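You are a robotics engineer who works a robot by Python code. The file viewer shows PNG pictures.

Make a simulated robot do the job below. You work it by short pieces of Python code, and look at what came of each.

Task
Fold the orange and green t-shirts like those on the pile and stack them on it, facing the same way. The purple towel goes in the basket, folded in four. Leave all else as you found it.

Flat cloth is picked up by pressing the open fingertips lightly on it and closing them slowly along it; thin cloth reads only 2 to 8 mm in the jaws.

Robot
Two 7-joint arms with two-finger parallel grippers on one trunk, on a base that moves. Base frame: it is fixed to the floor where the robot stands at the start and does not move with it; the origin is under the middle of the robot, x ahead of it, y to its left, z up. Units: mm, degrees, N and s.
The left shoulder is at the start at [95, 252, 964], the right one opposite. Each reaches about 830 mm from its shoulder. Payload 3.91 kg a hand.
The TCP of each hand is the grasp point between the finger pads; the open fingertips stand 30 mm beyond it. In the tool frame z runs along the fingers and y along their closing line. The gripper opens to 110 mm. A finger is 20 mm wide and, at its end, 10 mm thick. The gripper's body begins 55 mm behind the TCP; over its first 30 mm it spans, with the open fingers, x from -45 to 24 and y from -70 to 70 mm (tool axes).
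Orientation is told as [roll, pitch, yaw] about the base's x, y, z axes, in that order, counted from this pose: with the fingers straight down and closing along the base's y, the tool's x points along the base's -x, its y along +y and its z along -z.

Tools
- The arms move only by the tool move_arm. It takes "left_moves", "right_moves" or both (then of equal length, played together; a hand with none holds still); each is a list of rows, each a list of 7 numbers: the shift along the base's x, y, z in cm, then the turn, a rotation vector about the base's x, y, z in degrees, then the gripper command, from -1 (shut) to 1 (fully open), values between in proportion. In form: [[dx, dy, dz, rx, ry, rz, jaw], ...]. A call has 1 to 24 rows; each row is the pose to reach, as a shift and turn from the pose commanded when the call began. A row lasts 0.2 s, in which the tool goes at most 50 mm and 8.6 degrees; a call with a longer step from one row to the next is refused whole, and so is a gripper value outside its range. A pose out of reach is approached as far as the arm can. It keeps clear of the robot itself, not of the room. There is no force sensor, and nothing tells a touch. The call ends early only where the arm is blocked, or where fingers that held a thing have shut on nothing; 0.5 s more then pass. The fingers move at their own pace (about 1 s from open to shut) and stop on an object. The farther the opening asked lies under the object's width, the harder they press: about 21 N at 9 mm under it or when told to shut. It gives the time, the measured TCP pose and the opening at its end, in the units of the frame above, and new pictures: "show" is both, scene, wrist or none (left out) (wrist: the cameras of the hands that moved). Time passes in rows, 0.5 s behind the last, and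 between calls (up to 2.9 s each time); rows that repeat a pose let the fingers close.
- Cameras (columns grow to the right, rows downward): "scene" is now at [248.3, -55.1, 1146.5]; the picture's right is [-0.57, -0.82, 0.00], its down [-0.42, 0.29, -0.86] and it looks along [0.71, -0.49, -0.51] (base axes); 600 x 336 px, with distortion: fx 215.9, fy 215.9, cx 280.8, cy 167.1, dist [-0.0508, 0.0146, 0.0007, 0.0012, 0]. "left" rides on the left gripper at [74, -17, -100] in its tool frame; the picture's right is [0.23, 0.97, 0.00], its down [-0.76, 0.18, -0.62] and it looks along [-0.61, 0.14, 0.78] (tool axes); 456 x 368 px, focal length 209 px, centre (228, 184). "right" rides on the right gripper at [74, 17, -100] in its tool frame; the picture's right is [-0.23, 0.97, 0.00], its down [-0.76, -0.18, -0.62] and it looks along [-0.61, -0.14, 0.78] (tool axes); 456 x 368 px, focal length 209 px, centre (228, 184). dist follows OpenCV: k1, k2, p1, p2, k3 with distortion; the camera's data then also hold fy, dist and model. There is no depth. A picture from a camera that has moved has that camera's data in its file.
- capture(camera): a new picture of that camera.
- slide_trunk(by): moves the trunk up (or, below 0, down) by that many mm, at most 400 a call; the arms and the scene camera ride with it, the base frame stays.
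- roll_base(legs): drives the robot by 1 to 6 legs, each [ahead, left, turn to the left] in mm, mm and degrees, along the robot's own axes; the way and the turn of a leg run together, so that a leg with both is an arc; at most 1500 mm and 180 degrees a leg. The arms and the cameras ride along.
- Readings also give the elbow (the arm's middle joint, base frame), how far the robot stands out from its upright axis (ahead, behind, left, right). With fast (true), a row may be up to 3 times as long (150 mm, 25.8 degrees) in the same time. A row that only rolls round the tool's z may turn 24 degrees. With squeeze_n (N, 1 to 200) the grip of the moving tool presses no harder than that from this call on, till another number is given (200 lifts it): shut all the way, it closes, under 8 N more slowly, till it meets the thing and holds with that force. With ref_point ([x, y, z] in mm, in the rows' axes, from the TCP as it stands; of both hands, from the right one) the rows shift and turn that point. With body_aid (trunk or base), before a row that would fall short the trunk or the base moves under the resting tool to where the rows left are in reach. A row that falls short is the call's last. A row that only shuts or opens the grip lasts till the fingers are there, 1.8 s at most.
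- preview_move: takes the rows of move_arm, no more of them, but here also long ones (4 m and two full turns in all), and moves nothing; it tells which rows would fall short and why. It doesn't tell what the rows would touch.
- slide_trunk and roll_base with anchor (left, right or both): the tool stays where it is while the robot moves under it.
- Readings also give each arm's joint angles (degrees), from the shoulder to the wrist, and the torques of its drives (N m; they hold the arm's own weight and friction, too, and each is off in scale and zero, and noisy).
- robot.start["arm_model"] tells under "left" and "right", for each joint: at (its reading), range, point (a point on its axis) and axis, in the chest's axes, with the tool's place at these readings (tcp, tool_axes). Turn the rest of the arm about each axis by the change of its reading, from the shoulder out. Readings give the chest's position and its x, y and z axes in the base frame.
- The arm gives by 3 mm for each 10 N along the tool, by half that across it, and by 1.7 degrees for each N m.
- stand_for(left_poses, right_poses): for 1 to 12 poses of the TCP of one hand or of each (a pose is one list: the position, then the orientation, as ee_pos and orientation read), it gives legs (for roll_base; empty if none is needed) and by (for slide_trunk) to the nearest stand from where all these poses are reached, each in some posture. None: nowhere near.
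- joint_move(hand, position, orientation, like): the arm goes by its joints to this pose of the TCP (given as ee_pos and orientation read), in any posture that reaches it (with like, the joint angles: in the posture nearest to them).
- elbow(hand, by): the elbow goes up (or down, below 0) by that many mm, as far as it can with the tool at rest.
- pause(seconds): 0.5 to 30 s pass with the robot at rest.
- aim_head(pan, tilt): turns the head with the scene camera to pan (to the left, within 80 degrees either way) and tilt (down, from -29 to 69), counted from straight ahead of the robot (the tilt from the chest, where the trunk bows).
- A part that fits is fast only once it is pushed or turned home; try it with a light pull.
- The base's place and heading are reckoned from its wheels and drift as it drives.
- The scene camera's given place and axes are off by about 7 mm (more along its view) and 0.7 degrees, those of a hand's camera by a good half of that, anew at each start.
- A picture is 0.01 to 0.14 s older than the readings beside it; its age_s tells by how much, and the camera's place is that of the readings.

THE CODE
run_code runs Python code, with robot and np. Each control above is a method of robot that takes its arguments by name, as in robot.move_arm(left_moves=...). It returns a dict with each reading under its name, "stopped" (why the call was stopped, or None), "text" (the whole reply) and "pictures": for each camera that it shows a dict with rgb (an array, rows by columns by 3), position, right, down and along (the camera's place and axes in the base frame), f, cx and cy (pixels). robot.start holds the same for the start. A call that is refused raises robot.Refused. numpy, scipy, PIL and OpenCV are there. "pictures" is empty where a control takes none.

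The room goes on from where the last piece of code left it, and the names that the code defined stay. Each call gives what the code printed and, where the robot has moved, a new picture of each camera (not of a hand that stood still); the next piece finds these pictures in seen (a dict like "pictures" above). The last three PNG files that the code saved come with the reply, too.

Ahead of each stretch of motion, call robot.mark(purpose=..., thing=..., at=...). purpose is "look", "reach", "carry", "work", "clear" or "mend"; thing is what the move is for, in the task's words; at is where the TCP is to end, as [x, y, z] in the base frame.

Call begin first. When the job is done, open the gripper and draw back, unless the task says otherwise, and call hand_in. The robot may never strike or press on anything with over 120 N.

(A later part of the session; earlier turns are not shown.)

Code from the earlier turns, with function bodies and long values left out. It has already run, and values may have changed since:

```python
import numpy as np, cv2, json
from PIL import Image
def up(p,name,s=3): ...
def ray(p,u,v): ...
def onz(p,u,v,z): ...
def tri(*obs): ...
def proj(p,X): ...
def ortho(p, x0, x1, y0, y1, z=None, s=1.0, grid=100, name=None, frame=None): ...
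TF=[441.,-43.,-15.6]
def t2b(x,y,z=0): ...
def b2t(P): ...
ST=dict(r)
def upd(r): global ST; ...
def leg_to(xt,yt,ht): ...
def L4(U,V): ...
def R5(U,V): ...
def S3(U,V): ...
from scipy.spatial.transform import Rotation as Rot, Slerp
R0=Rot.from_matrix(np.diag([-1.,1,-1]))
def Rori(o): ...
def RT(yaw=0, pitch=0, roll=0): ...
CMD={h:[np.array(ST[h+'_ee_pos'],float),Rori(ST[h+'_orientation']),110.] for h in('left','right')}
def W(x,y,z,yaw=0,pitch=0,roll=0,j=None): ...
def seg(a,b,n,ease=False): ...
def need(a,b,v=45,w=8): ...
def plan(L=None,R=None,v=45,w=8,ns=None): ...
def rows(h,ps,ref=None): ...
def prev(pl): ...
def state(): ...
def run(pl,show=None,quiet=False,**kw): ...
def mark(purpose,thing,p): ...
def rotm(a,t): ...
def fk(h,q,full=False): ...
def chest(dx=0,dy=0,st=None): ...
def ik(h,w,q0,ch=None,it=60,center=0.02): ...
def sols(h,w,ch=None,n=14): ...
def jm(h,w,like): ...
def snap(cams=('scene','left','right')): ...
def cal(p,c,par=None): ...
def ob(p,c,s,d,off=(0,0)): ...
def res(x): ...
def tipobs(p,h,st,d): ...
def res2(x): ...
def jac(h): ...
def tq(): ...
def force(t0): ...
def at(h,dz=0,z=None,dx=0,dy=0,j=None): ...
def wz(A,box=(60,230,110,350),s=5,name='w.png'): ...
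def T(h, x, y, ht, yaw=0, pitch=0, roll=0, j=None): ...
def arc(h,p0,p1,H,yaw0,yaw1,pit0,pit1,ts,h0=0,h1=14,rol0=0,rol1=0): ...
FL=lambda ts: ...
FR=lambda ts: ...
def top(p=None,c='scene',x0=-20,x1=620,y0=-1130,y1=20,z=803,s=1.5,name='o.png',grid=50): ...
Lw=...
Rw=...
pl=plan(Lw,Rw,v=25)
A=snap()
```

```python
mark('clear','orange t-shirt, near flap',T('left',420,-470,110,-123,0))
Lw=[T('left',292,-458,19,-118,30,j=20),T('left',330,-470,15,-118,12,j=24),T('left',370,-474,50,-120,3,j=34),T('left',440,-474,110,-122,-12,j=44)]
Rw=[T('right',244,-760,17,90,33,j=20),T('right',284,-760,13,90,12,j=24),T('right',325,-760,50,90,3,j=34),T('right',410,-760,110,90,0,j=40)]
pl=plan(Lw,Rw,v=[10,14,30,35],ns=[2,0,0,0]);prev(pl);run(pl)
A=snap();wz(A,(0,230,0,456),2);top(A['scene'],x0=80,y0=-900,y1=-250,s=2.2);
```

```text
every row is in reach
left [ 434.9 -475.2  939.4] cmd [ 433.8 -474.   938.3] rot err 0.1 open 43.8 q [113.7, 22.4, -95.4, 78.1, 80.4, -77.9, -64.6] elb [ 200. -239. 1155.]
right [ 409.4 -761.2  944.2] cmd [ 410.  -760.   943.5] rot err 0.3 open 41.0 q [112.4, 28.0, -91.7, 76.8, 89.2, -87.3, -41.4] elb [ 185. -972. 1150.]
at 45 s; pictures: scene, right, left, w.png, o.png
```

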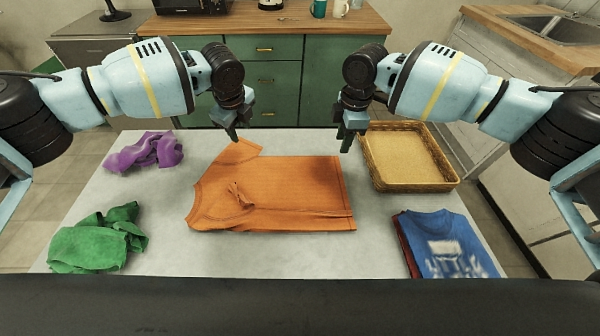

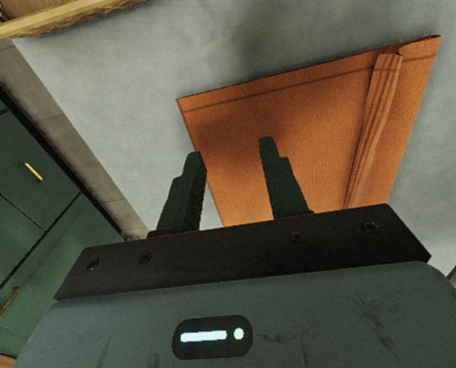

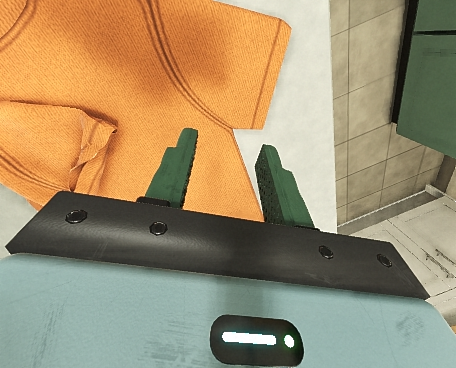

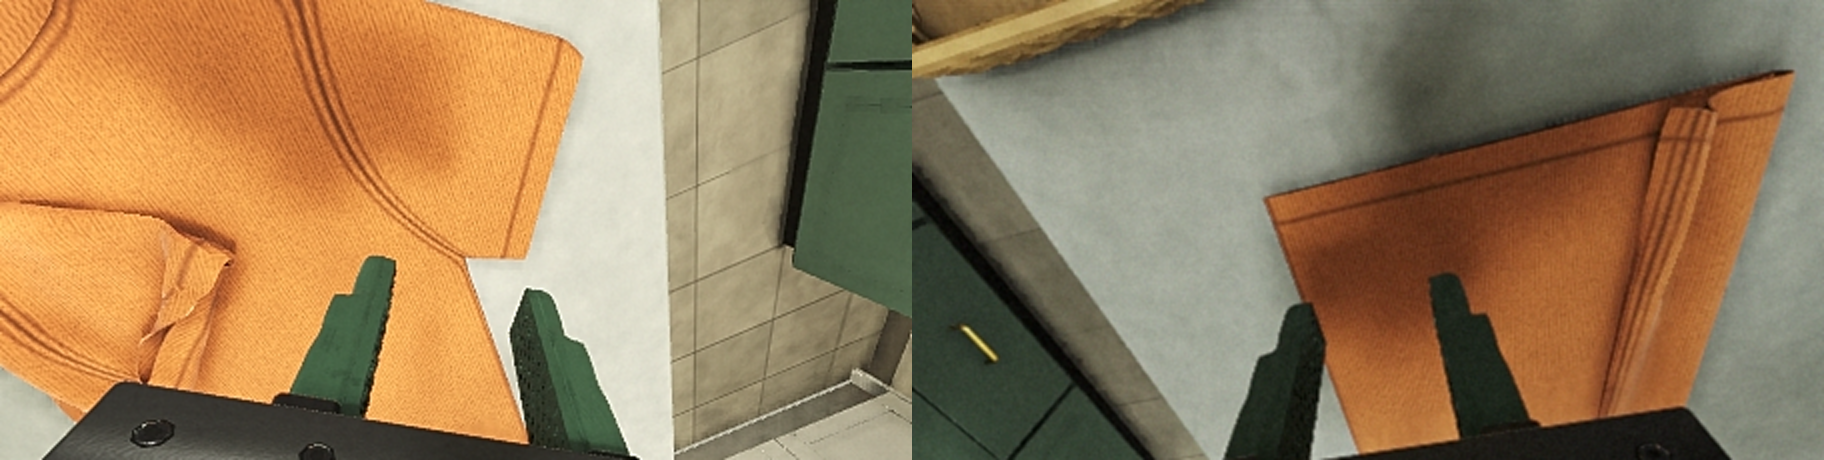

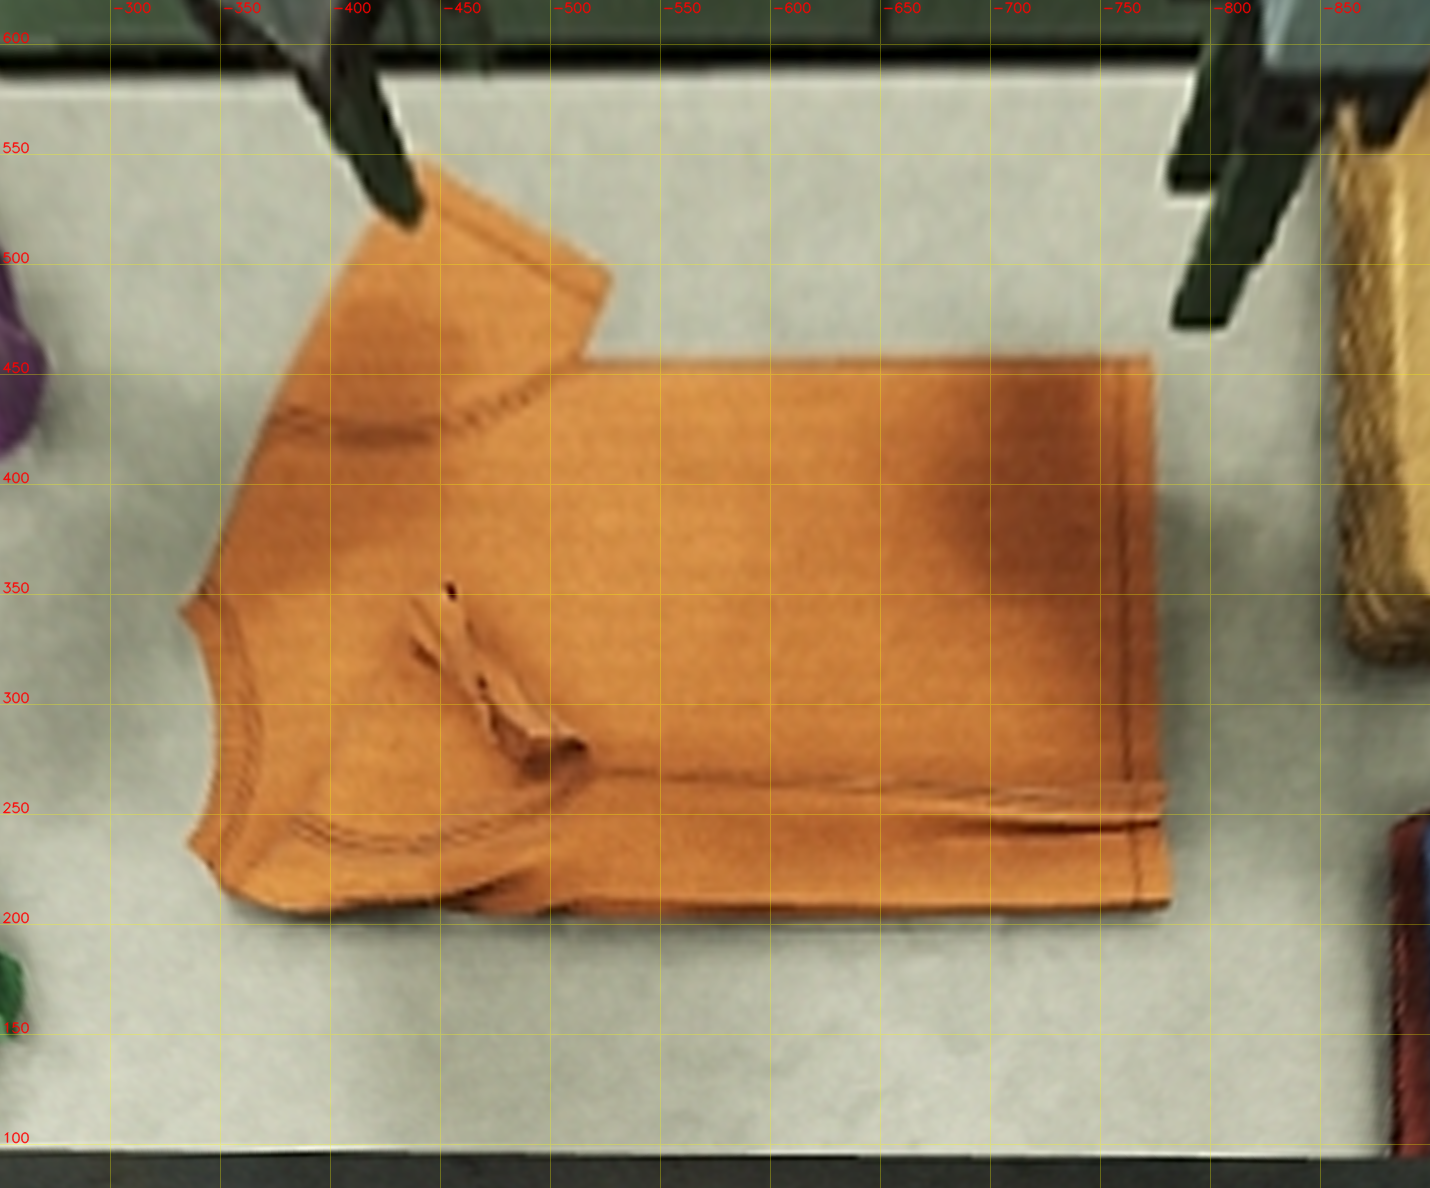

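```python
def px(p,c,u,v,z=803): return b2t(onz(cal(p,c),u,v,z)).round(1)
for n,(U,V,z) in dict(top=(582,57,812),low=(527,258,802),pit=(466,258,802)).items(): print(n,px(A['left'],'left',U/2,V/2,z))
print('hem',px(A['right'],'right',(1265-912)/2,198/2,805),px(A['right'],'right',(1795-912)/2,72/2,810))
pl=plan([T('left',515,-472,40,-122,-10,j=36),T('left',515,-472,0,-122,-10,j=36)],[T('right',445,-758,40,90,0,j=32),T('right',445,-758,0,90,0,j=32)]);prev(pl)
print(ik('left',T('left',515,-472,0,-122,-10),ST['left_joint angles']),ik('left',T('left',515,-472,0,-122,-4),ST['left_joint angles']),ik('right',T('right',445,-758,0,90,0),ST['right_joint angles']))
```

```text
top [ 541.7 -435.   812. ]
low [ 495.2 -525.1  802. ]
pit [ 459.4 -509.3  802. ]
hem [ 465.4 -782.2  805. ] [ 208.1 -782.3  810. ]
every row is in reach
(array([ 97.,   4., -77.,  34.,  65., -73., -91.]), 0.0, array([ 200., -345., 1068.]), 26) (array([ 100.,   -7.,  -73.,   11.,   67.,  -74., -104.]), 5.6, array([ 198., -406., 1088.]), 8) (array([ 97.,  19., -83.,  58.,  75., -83., -52.]), 0.0, array([ 188., -923., 1070.]), 31)
at 45 s; pictures: scene
```

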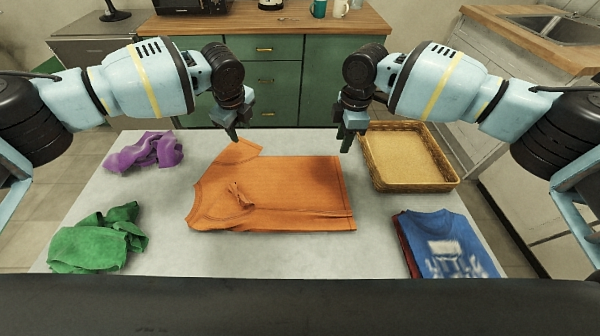

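```python
def roll(x,y,h=0,anchor=None):
    kw={'anchor':anchor} if anchor else {}
    old=np.array(ST['robot x, y, heading'])
    r=upd(robot.roll_base(legs=[leg_to(x,y,h)],**kw))
    new=np.array(ST['robot x, y, heading']);Rz=Rot.from_euler('z',new[2]-old[2],degrees=True)
    for hd in('left','right'):
        if anchor not in(hd,'both'):
            CMD[hd]=[Rz.apply(CMD[hd][0]-[old[0],old[1],0])+[new[0],new[1],0],Rz*CMD[hd][1],CMD[hd][2]]
    print('base',b2t(new).round(1),r['stopped']);return r
mark('reach','orange t-shirt, far sleeve and hem corner',T('left',512,-460,0,-118,-2))
roll(-138,-585);state()
run(plan([T('left',512,-460,35,-118,-2,j=36)],[T('right',451,-762,35,90,0,j=32)],v=30))
A=snap(('left','right'));wz(A,(40,230,110,350),4);t0=tq()
```

```text
base [-137.  -587.8  -15.1] None
left [ 473.  -470.7  939.5] cmd [ 473.8 -466.2  938.3] rot err 0.7 open 43.8 q [113.6, 22.5, -95.4, 78.3, 80.4, -77.8, -64.5] elb [ 237. -236. 1155.]
right [ 450.3 -757.6  944.2] cmd [ 455.  -752.6  943.5] rot err 0.6 open 41.0 q [112.4, 28.0, -91.7, 76.9, 89.1, -87.2, -41.3] elb [ 228. -969. 1150.]
left [ 511.4 -465.4  864.6] cmd [ 511. -460.  864.] rot err 0.6 open 35.8 q [105.4, 10.5, -93.7, 47.7, 85.9, -78.8, -80.8] elb [ 247. -305. 1108.]
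right [ 447.1 -766.9  868.9] cmd [ 451.  -762.   868.5] rot err 0.6 open 32.0 q [105.2, 28.4, -93.2, 75.6, 84.2, -81.1, -41.5] elb [ 223. -971. 1112.]
at 48 s; pictures: scene, right, left, w.png
```

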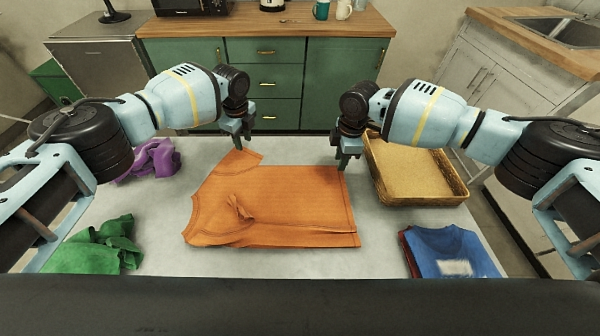

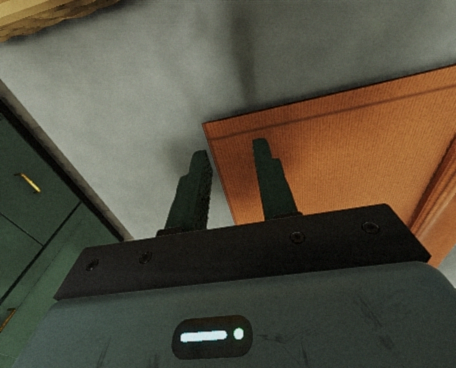

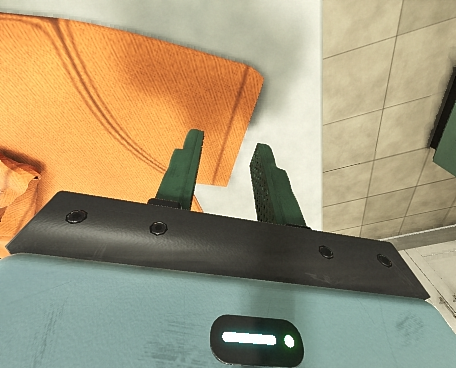

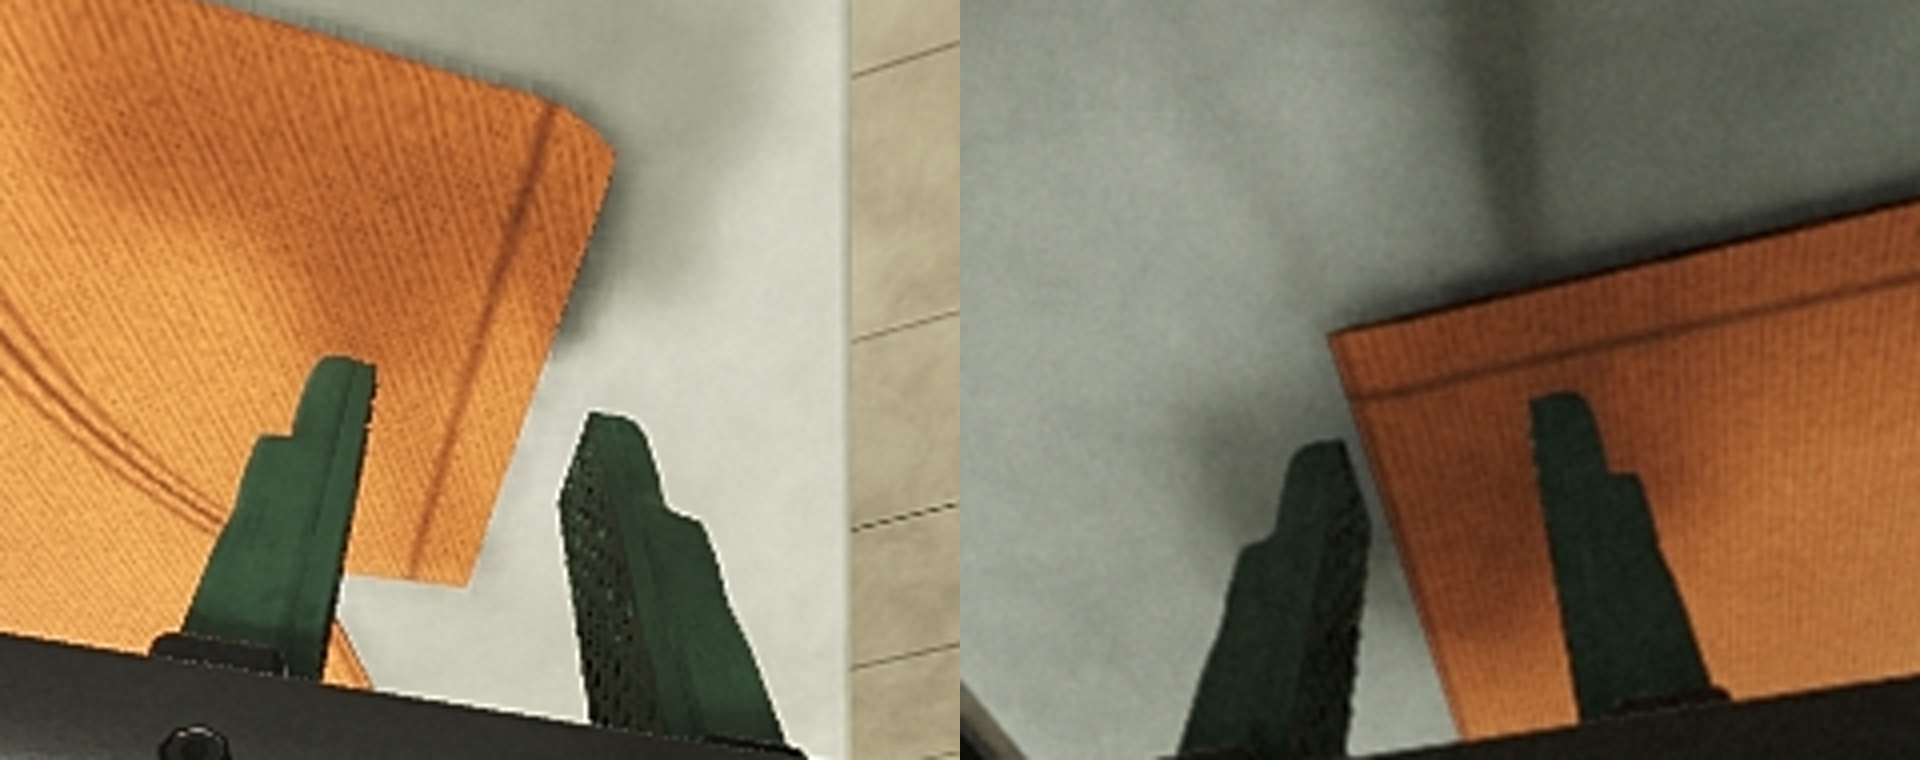

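```python
def sync(hs=('left','right')):
    for h in hs: CMD[h]=[np.array(ST[h+'_ee_pos'],float),Rori(ST[h+'_orientation']),CMD[h][2]]
sync()
def roll(x,y,h=0,anchor=None):
    kw={'anchor':anchor} if anchor else {}
    r=upd(robot.roll_base(legs=[leg_to(x,y,h)],**kw));sync()
    print('base',b2t(ST['robot x, y, heading']).round(1),r['stopped']);return r
def overlay(A,ws,box=(40,230,110,350),s=4,name='w.png'):
    ims=[]
    for h in A:
        p=cal(A[h],h);im=cv2.resize(A[h]['rgb'][box[0]:box[1],box[2]:box[3]],None,fx=s,fy=s,interpolation=cv2.INTER_CUBIC)
        for w in ([ws[h]] if h in ws else list(ws.values()) if h=='scene' else []):
            Rm=(w[1]*R0).as_matrix()
            for sg in(-1,1):
                P=np.array([w[0]+Rm@[a,sg*(w[2]/2+b),30] for a,b in((10,0),(10,10),(-10,10),(-10,0))])
                u,v=proj(p,P);o=.5 if h=='scene' else 0
                cv2.polylines(im,[np.stack([(u+o-box[2])*s,(v+o-box[0])*s],-1).round().astype(np.int32)],True,(0,255,255),1,cv2.LINE_AA)
        ims.append(im)
    Image.fromarray(np.hstack(ims)).save(name)
print(px(A['left'],'left',110+615/4,40+152/4,812),px(A['left'],'left',110+469/4,40+587/4,802),px(A['right'],'right',110+(1327-960)/4,40+335/4,805))
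gl=T('left',510,-462,0,-120,-2,j=36);gr=T('right',448,-763,0,90,0,j=32)
overlay(A,dict(left=gl,right=gr))
```

```text
[ 547.7 -433.2  812. ] [ 496.9 -523.8  802. ] [ 467.2 -782.7  805. ]
at 48 s; pictures: w.png
```

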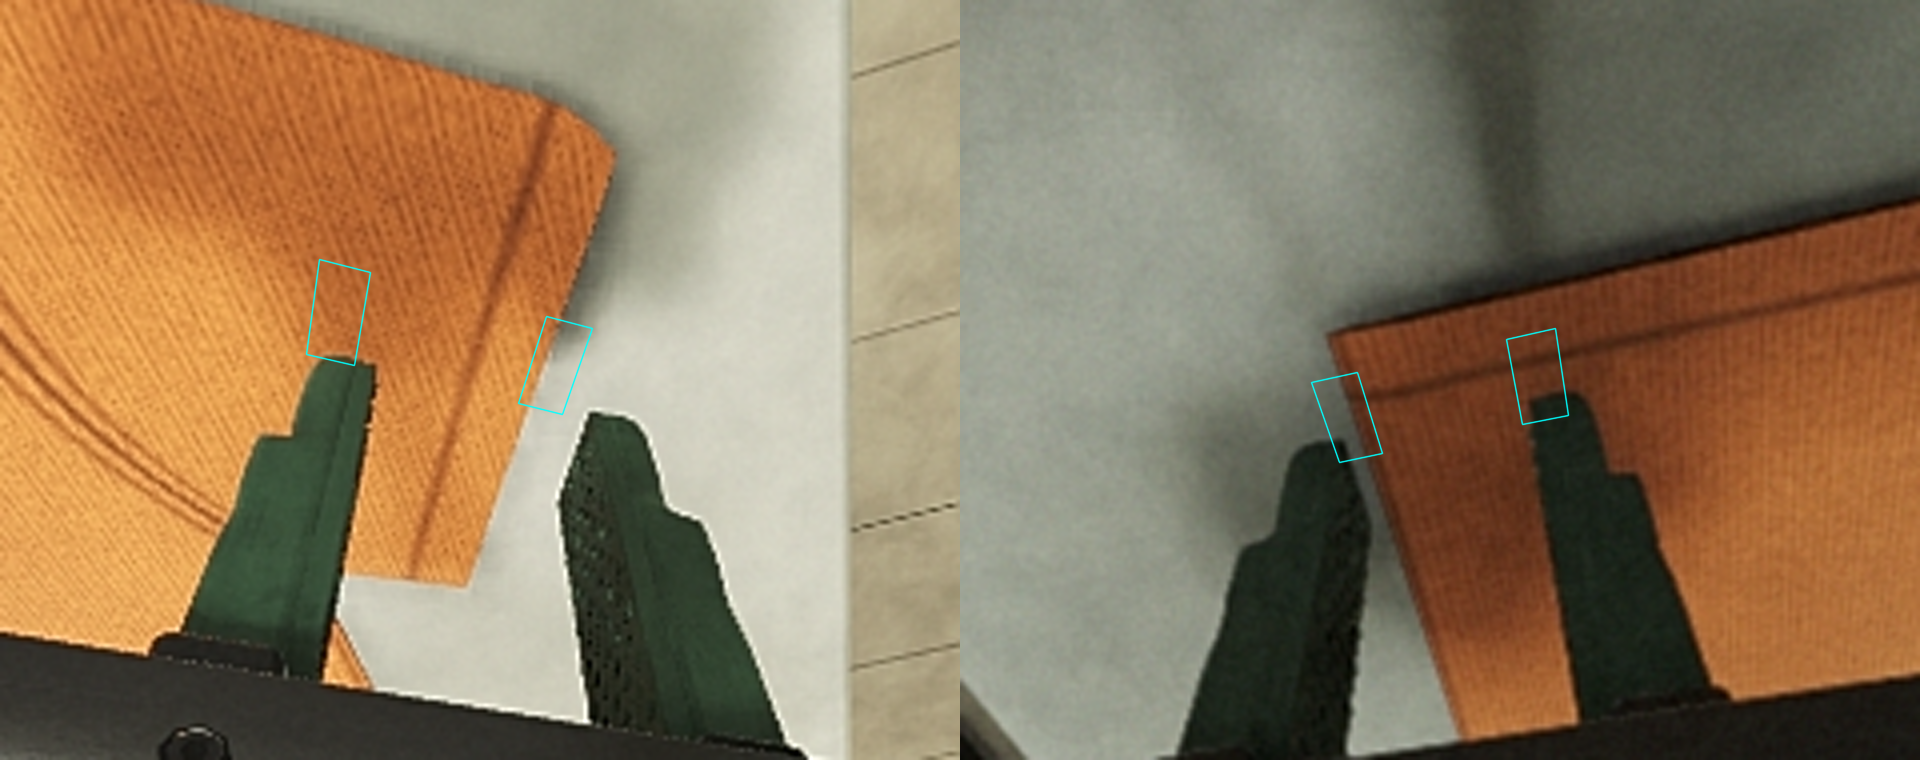

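```python
def dzs(hs): return {h:ST[h+'_ee_pos'][2]-CMD[h][0][2] for h in hs}
def LR(d): return [d.get('left'),d.get('right')]
def touch(g,tries=3,v=14):
    run(plan(*LR({h:[w] for h,w in g.items()}),v=v),quiet=True)
    for i in range(tries):
        d=dzs(g);print('dz',{h:round(x,1) for h,x in d.items()},{h:ST[h+'_ee_pos'][2] for h in g})
        if min(d.values())>0.9:break
        run(plan(*LR({h:[at(h,dz=-2.5 if d[h]<=0.9 else 0)] for h in g})),quiet=True)
def pinch(sh,press=1.8,n=7,jend=0):
    # sh: hand -> (dx,dy) shift of the TCP in the table frame while the jaws shut
    ws={}
    for h,(dx,dy) in sh.items():
        z=ST[h+'_ee_pos'][2]-press
        ws[h]=[at(h,z=z,dx=dx,dy=dy,j=jend),at(h,z=z,dx=dx,dy=dy,j=jend)]
    return run(plan(*LR(ws),ns=[n,1]))
gl=T('left',514,-464,-2,-120,-2,j=36);gr=T('right',452,-763,-2,90,0,j=32)
touch(dict(left=gl,right=gr));force(t0)
mark('work','orange t-shirt, pinch far cuff and hem corner',T('left',502,-457,0,-120))
pinch(dict(left=(-12,7),right=(-13,0)),n=7)
A=snap(('left','right'));wz(A,s=4)
```

```text
dz {'left': np.float64(0.2), 'right': np.float64(4.5)} {'left': 827.2, 'right': 836.0}
dz {'left': np.float64(2.3), 'right': np.float64(4.6)} {'left': 826.8, 'right': 836.1}
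left F [-1.3  3.1  8.5] dz 2.3 open 35.8
right F [-1.6 -2.1  8.3] dz 4.6 open 32.2
left [ 500.5 -456.8  826.3] cmd [ 501. -457.  825.] rot err 0.2 open 6.0 q [102.9, 12.2, -96.4, 50.0, 85.7, -74.5, -81.2] elb [ 243. -294. 1092.]
right [ 439.7 -762.4  835.9] cmd [ 439.  -763.   834.3] rot err 0.6 open 6.2 q [102.9, 28.3, -95.3, 76.2, 82.5, -76.7, -40.6] elb [ 221. -971. 1097.]
at 51 s; pictures: scene, right, left, w.png
```

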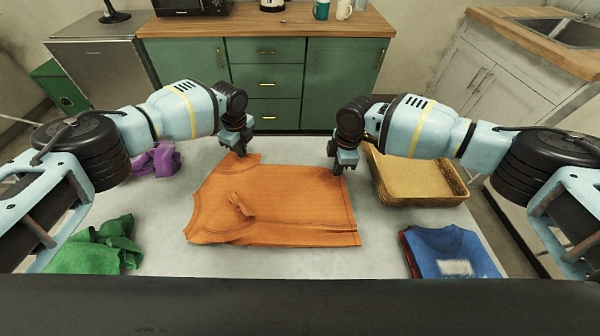

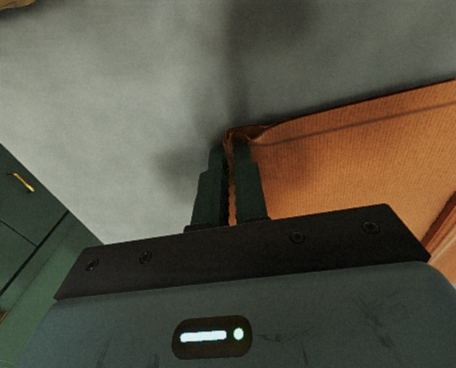

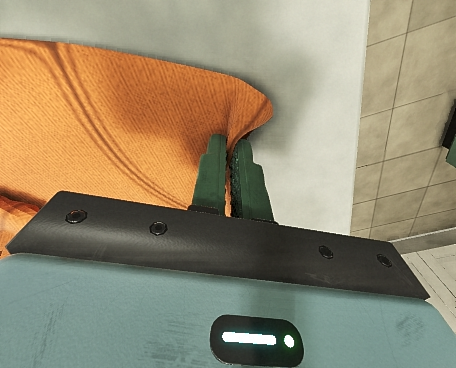

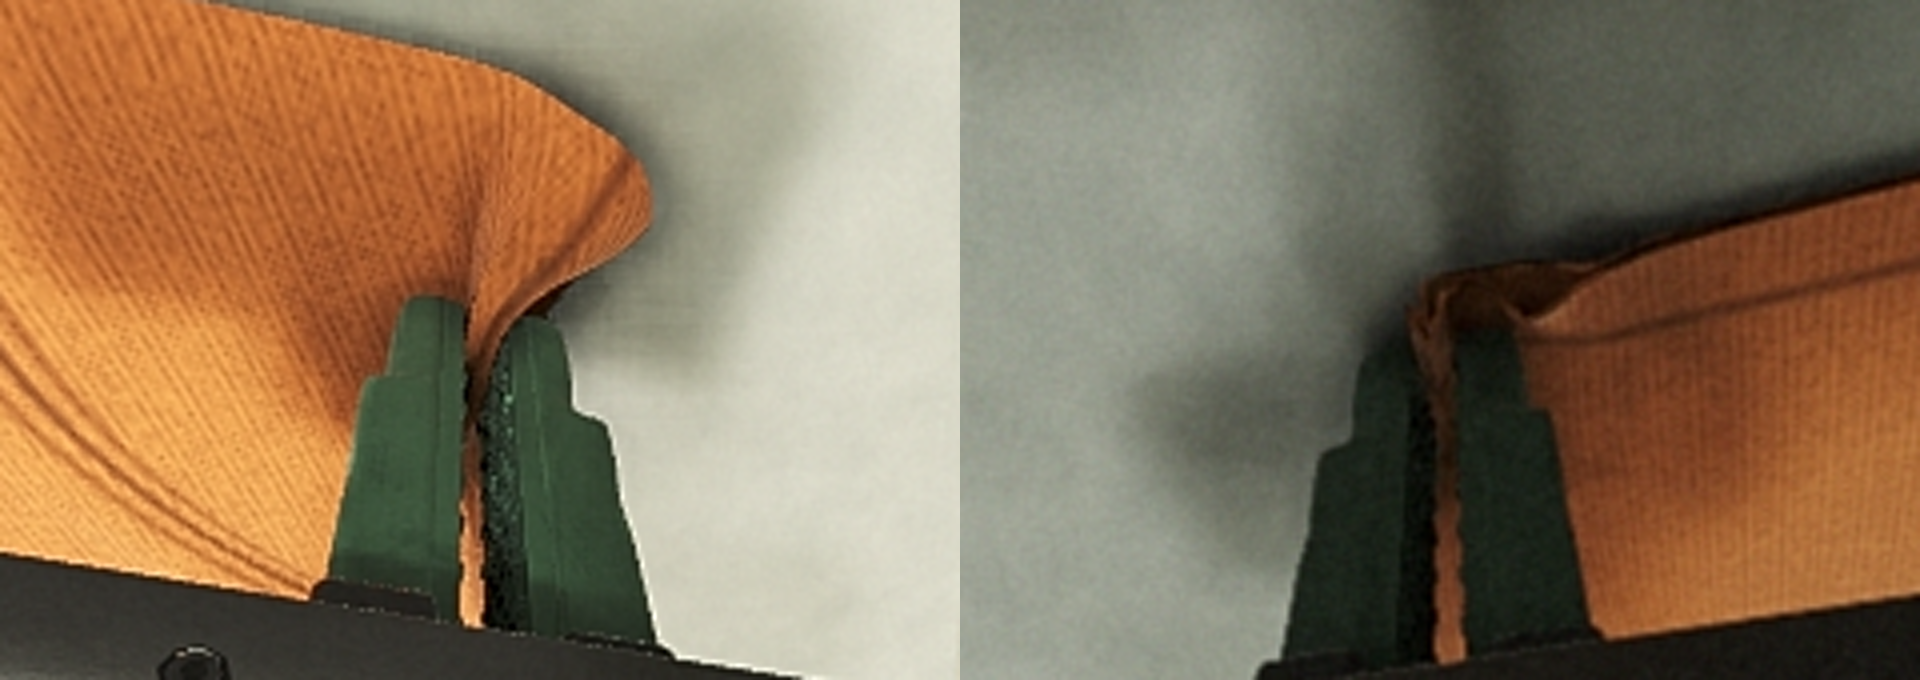

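```python
ZC={'left':827.5,'right':835.}
ts=np.linspace(0,1,13)[1:]
Lw=arc('left',(502,-457),(292,-457),55,-120,-62,-2,-40,ts,h1=24)
Rw=arc('right',(439,-763),(334,-763),26,90,90,0,-42,ts,h1=17)
mark('work','orange t-shirt, fold the far side in',Lw[-1])
pl=plan(Lw,Rw,v=30);prev(pl);run(pl)
A=snap();wz(A,(0,230,0,456),2);top(A['scene'],x0=80,y0=-900,y1=-250,s=2.2);
```

```text
every row is in reach
left [ 272.3 -455.9  845. ] cmd [ 272.7 -457.   844.5] rot err 0.3 open 3.5 q [92.1, 38.0, -105.0, 133.1, 17.7, -90.2, 40.2] elb [ 175. -154. 1048.]
right [ 314.2 -763.4  844.5] cmd [ 313.9 -763.   844.3] rot err 0.3 open 3.8 q [96.1, 45.8, -107.0, 129.5, 17.2, -79.2, 9.1] elb [  158. -1058.  1074.]
at 54 s; pictures: scene, right, left, w.png, o.png
```

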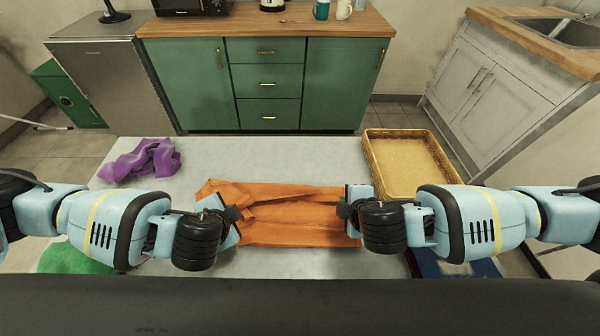

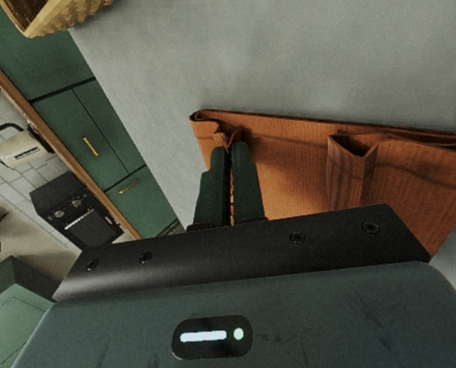

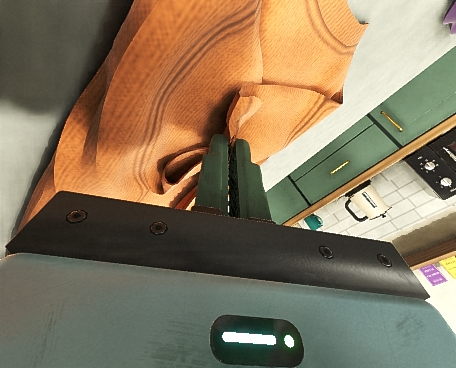

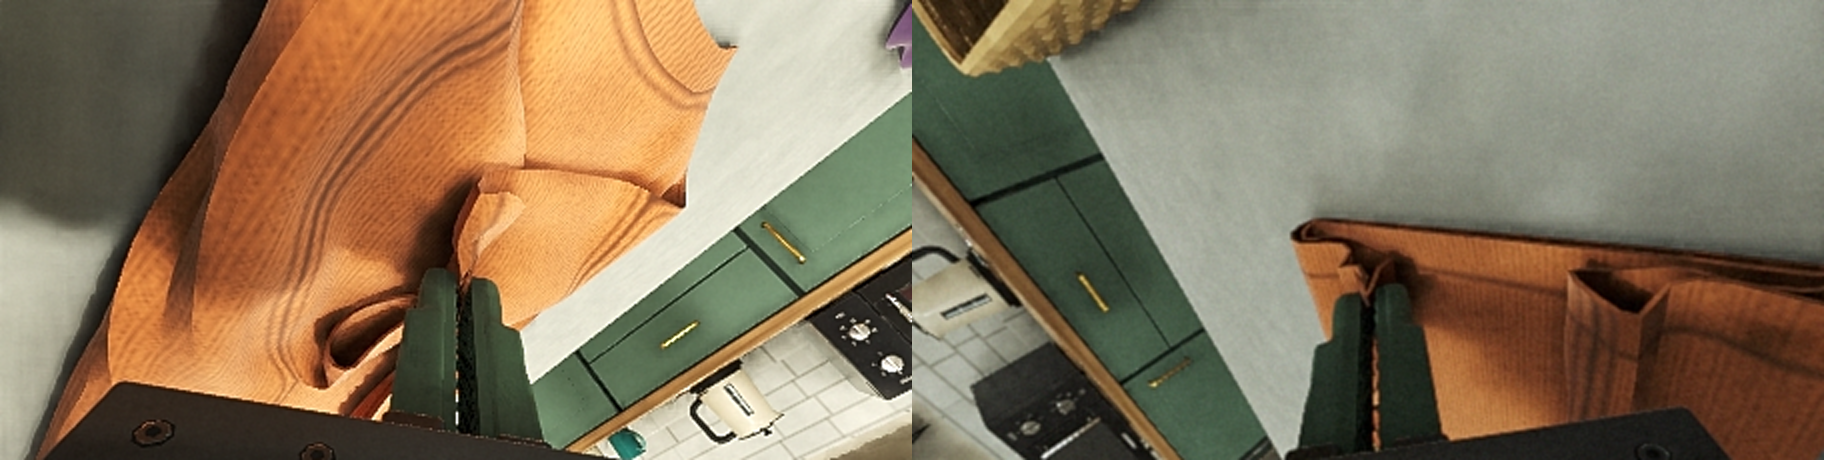

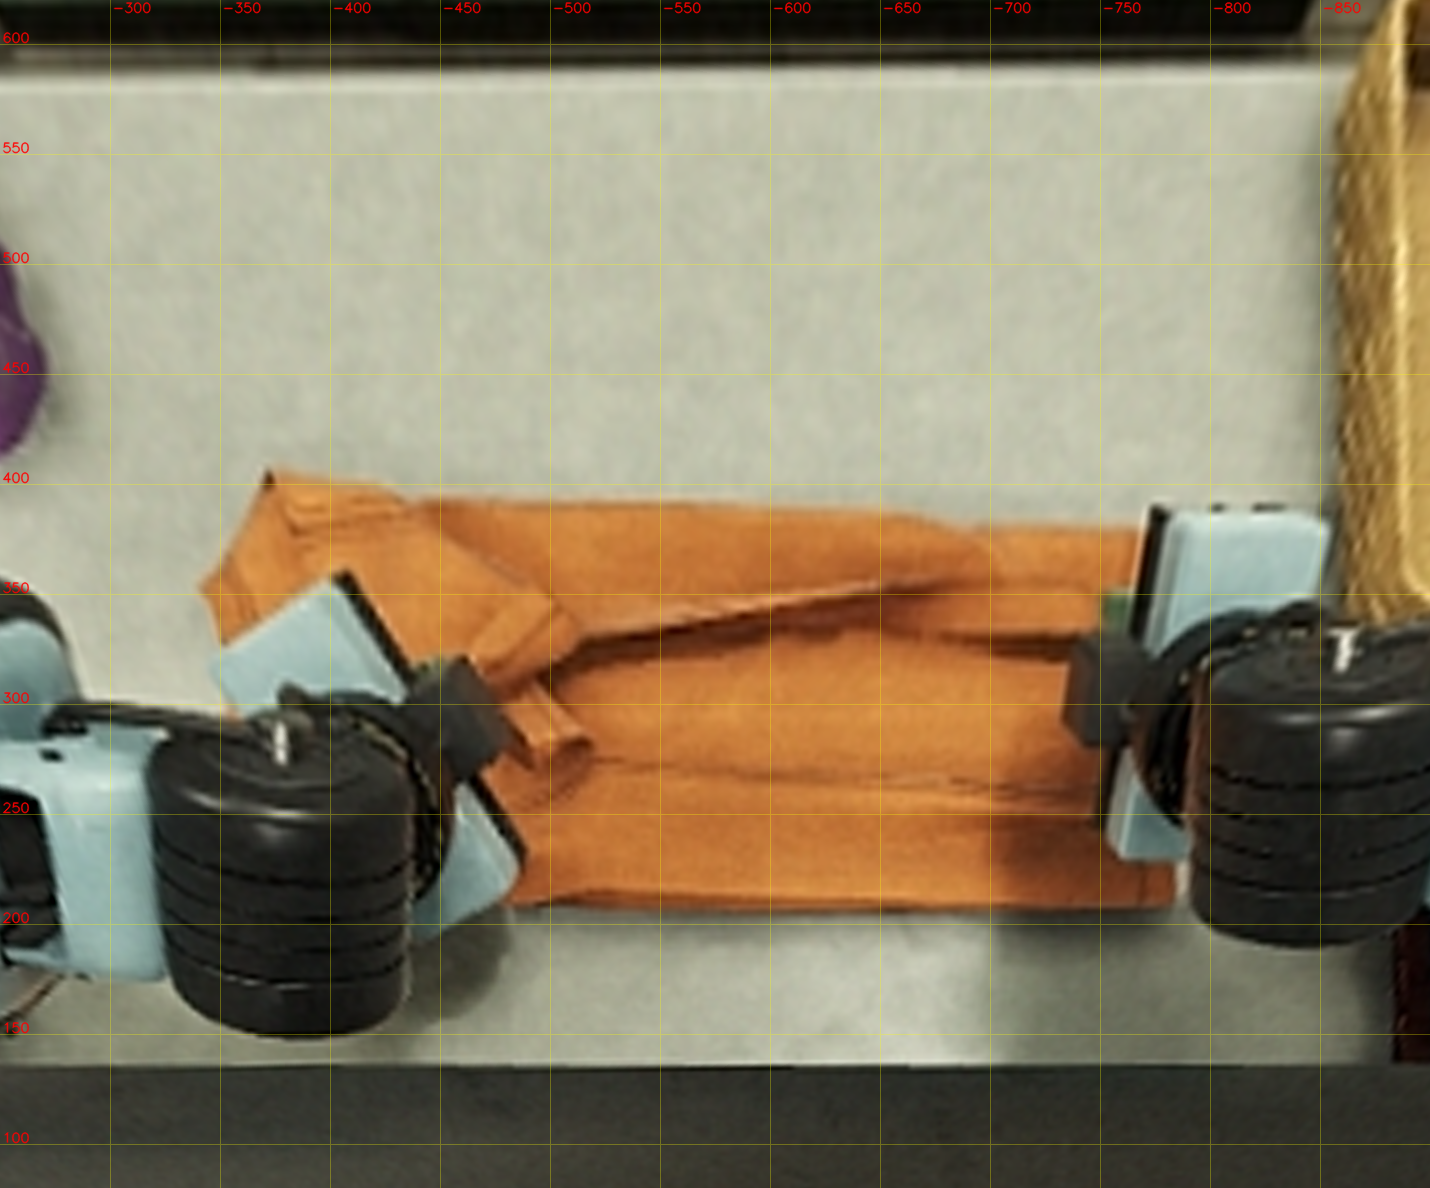

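```python
Lw=[T('left',274,-460,24,-62,-40,j=0),T('left',268,-462,24,-62,-32,j=20),T('left',240,-470,20,-66,-14,j=22),T('left',232,-474,70,-80,-5,j=30),T('left',290,-500,150,-110,0,j=36)]
Rw=[T('right',332,-763,16,90,-42,j=0),T('right',328,-763,15,90,-30,j=18),T('right',296,-763,8,90,-8,j=18),T('right',285,-766,60,80,-3,j=30),T('right',250,-775,150,50,0,j=36)]
pl=plan(Lw,Rw,v=[10,10,11,30,40],ns=[0,2,0,0,0]);prev(pl)
mark('clear','orange t-shirt, far flap',Lw[-1]);run(pl)
A=snap();wz(A,(0,230,0,456),2);top(A['scene'],x0=80,y0=-900,y1=-250,s=2.2,z=808);
```

```text
every row is in reach
left [ 289.5 -499.1  978. ] cmd [ 290.  -500.   977.5] rot err 0.2 open 34.5 q [111.8, 29.5, -86.0, 112.8, 89.1, -93.3, -27.1] elb [ 222. -198. 1150.]
right [ 249.4 -774.9  985.4] cmd [ 250. -775.  985.] rot err 0.4 open 35.5 q [115.7, 49.0, -88.8, 128.1, 91.8, -91.0, 29.4] elb [  162. -1072.  1168.]
at 58 s; pictures: scene, right, left, w.png, o.png
```

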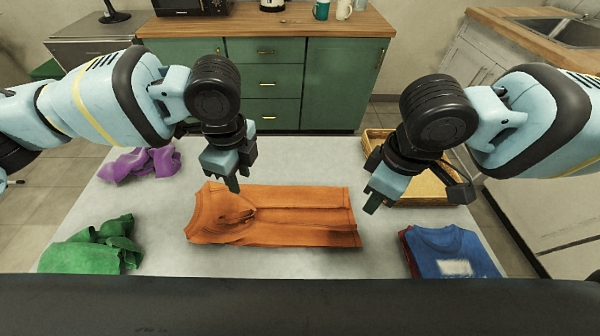

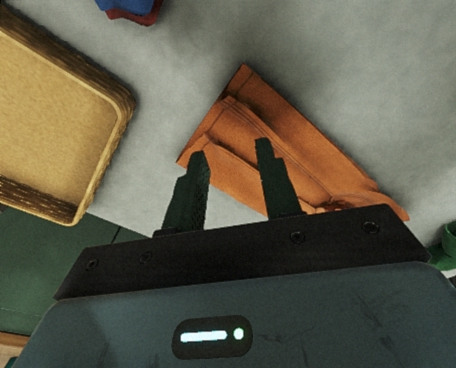

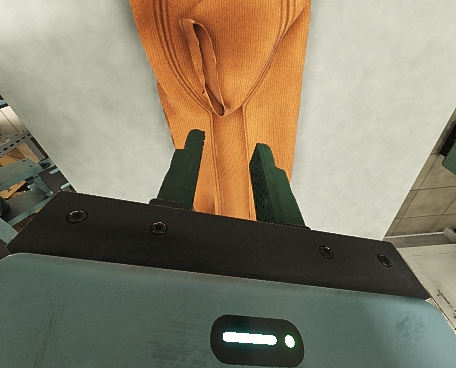

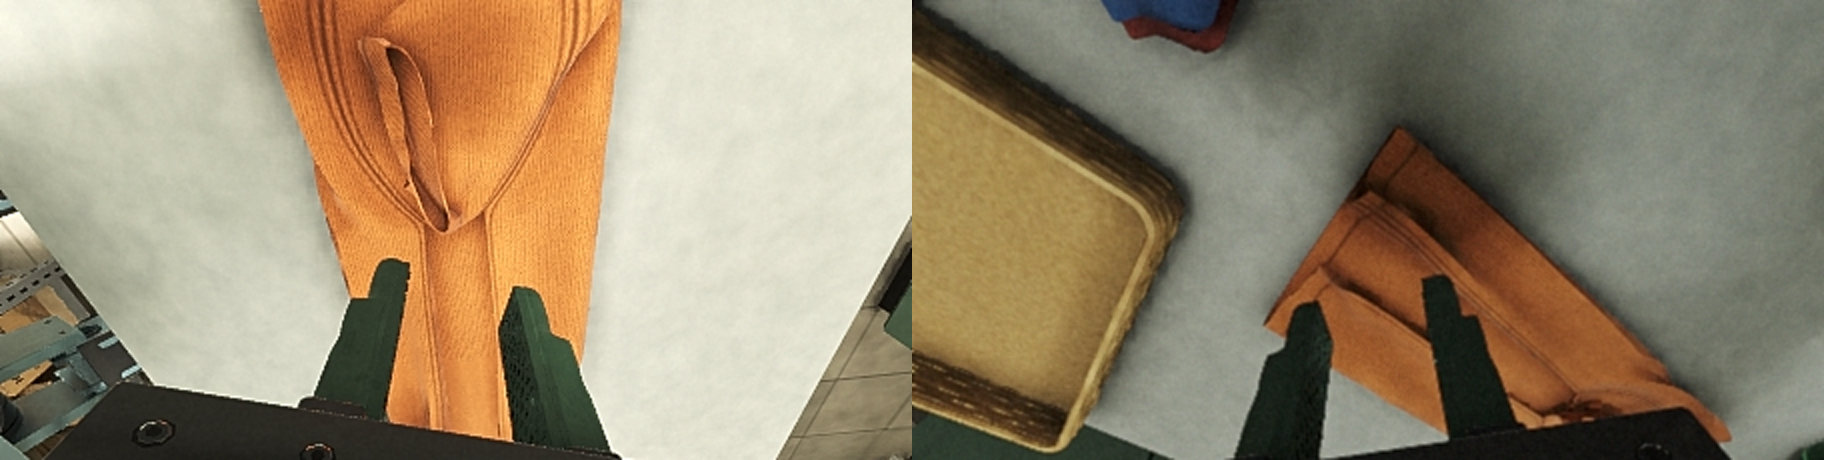

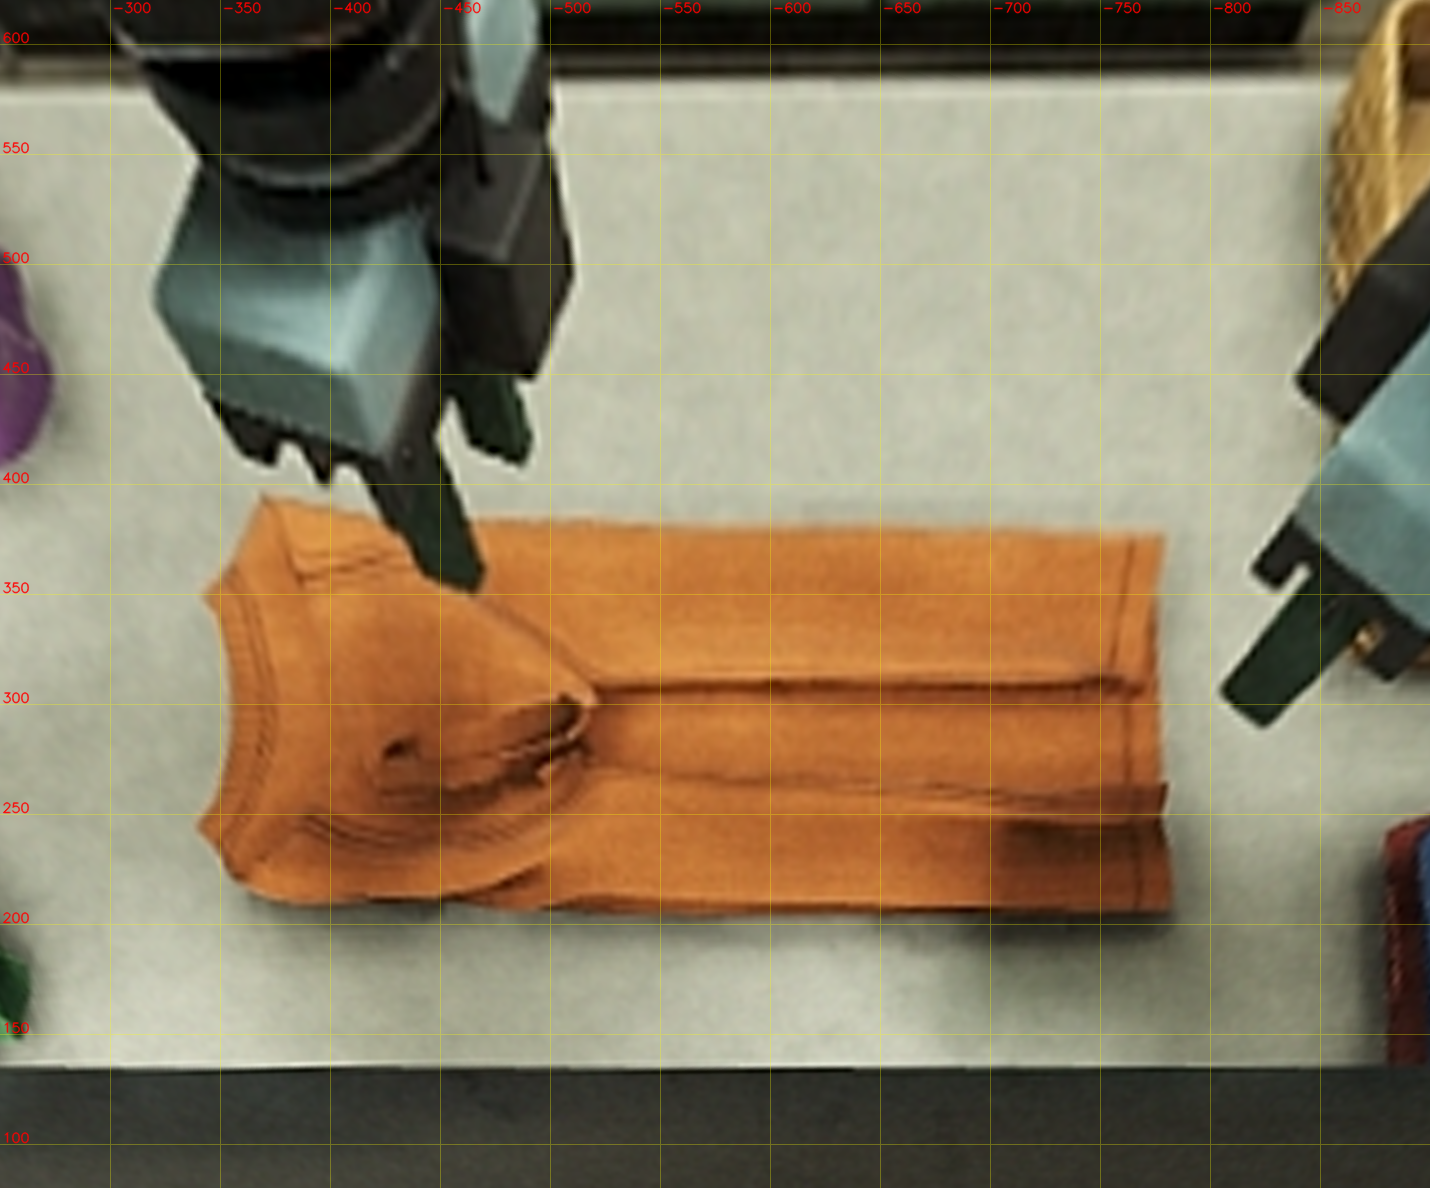

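```python
print(px(A['right'],'right',(1396-912)/2,127/2,808),px(A['right'],'right',(1264-912)/2,324/2,808))
gl=T('left',354,-767,0,-180,0,j=34);gr=T('right',229,-769,0,0,0,j=34)
ts=np.linspace(0,1,11)[1:]
Lw=[T('left',354,-767,60,-180,0,j=34),gl]+arc('left',(354,-752),(356,-400),110,-180,-180,0,0,ts,h1=22,rol1=-15)
Rw=[T('right',229,-769,60,0,0,j=34),gr]+arc('right',(229,-754),(232,-400),110,0,0,0,0,ts,h1=22,rol1=-15)
pl=plan(Lw,Rw);prev(pl)
ql,qr=ST['left_joint angles'],ST['right_joint angles']
for a,b in zip(Lw,Rw):
    s1=ik('left',a,ql);s2=ik('right',b,qr);ql,qr=s1[0],s2[0];print(s1,s2)
print((RT(0,0,-15)*R0).apply([0,0,1]))
```

```text
[ 213.3 -786.6  808. ] [ 380.3 -782.9  808. ]
left hand would fall short: row 8, 9, 10, 11 (row 8: the arm would meet the robot's body; short by 24.0 mm and 6.0 degrees; another posture of the arm reaches the last pose; with body_aid the robot looks for a place from which the rows are in reach)
right hand would fall short: row 22, 23, 24 (row 22: the arm would meet the robot's body; short by 11.0 mm and 0.0 degrees; no clear posture reaches the last pose from here; it does with the base 71.0 mm ahead and 71.0 to the left; it does with the tool turned by [15.0, -25.0, 6.0] degrees about the base axes; with body_aid the robot looks for a place from which the rows are in reach)
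(array([ 103.,  -22.,  -90.,   46.,   79.,  -85., -112.]), 4.1, array([ 211., -488., 1104.]), 0) (array([103.,  48., -92., 130.,  77., -87.,  82.]), 0.0, array([  159., -1069.,  1110.]), 13)
(array([  96.,  -22.,  -90.,   44.,   73.,  -81., -113.]), 9.4, array([ 201., -488., 1067.]), 0) (array([ 91.,  47., -91., 126.,  67., -85.,  80.]), 0.0, array([  149., -1064.,  1064.]), 17)
(array([ 100.,  -15.,  -89.,   54.,   77.,  -84., -110.]), 0.0, array([ 222., -454., 1085.]), 7) (array([101.,  41., -95., 127.,  73., -87.,  87.]), 0.0, array([  183., -1036.,  1095.]), 16)
(array([ 104.,   -8.,  -90.,   66.,   81.,  -84., -106.]), 0.0, array([ 240., -412., 1106.]), 14) (array([109.,  35., -97., 126.,  80., -87.,  92.]), 0.0, array([  209., -1005.,  1129.]), 17)
(array([ 108.,    0.,  -90.,   76.,   85.,  -84., -104.]), 0.0, array([ 250., -364., 1123.]), 22) (array([115.,  26., -98., 122.,  86., -88.,  96.]), 0.0, array([ 232., -962., 1159.]), 21)
(array([ 109.,    9.,  -89.,   85.,   87.,  -84., -104.]), 0.0, array([ 251., -312., 1134.]), 30) (array([118.,  17., -98., 116.,  91., -88.,  99.]), 0.0, array([ 247., -909., 1180.]), 26)
(array([ 110.,   18.,  -88.,   93.,   88.,  -83., -106.]), 0.0, array([ 243., -260., 1136.]), 31) (array([120.,   7., -98., 108.,  94., -89., 100.]), 0.0, array([ 253., -853., 1190.]), 25)
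(array([ 108.,   27.,  -87.,   98.,   88.,  -83., -109.]), 0.0, array([ 227., -211., 1130.]), 31) (array([119.,  -2., -98.,  98.,  95., -90.,  99.]), 0.0, array([ 251., -797., 1186.]), 20)
(array([ 105.,   35.,  -85.,  102.,   87.,  -81., -114.]), 0.0, array([ 206., -171., 1118.]), 33) (array([117., -11., -98.,  86.,  94., -92.,  97.]), 0.0, array([ 241., -746., 1170.]), 11)
(array([ 101.,   41.,  -84.,  103.,   85.,  -79., -119.]), 0.0, array([ 183., -141., 1102.]), 35) (array([112., -19., -98.,  75.,  91., -94.,  94.]), 0.0, array([ 224., -703., 1145.]), 3)
(array([  96.,   45.,  -82.,  102.,   84.,  -76., -124.]), 0.0, array([ 164., -123., 1085.]), 38) (array([  99.,  -22.,  -90.,   69.,   74., -101.,   91.]), 11.7, array([ 206., -687., 1082.]), 0)
(array([  91.,   46.,  -81.,  100.,   82.,  -73., -128.]), 0.0, array([ 151., -115., 1067.]), 41) (array([ 94., -22., -90.,  67.,  69., -99.,  89.]), 27.7, array([ 198., -687., 1056.]), 0)
[-0.06960157 -0.24928482 -0.96592583]
at 58 s; pictures: scene
```

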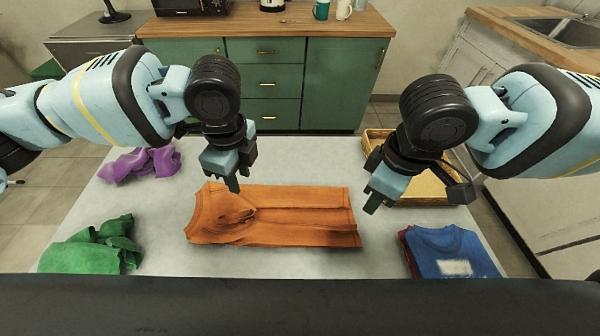

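```python
mark('reach','orange t-shirt, hem corners',gl)
roll(-160,-700,anchor='right')
gl=T('left',354,-768,0,-180,0,j=34);gr=T('right',232,-771,0,0,0,j=34)
pl=plan([T('left',354,-768,45,-180,0,j=34)],[T('right',232,-771,45,0,0,j=34)],v=35);prev(pl);run(pl)
A=snap(('left','right'));overlay(A,dict(left=gl,right=gr));t0=tq()
```

```text
base [-161.7 -704.1  -16.2] None
every row is in reach
left [ 353.4 -767.9  872.8] cmd [ 354.  -768.   872.5] rot err 0.2 open 34.5 q [104.6, -1.6, -93.4, 67.7, 82.0, -83.7, -109.5] elb [ 223. -491. 1102.]
right [ 231.4 -771.6  880.3] cmd [ 232. -771.  880.] rot err 0.2 open 35.5 q [104.4, 26.4, -95.4, 115.4, 77.4, -84.9, 89.6] elb [  199. -1077.  1103.]
at 63 s; pictures: scene, right, left, w.png
```

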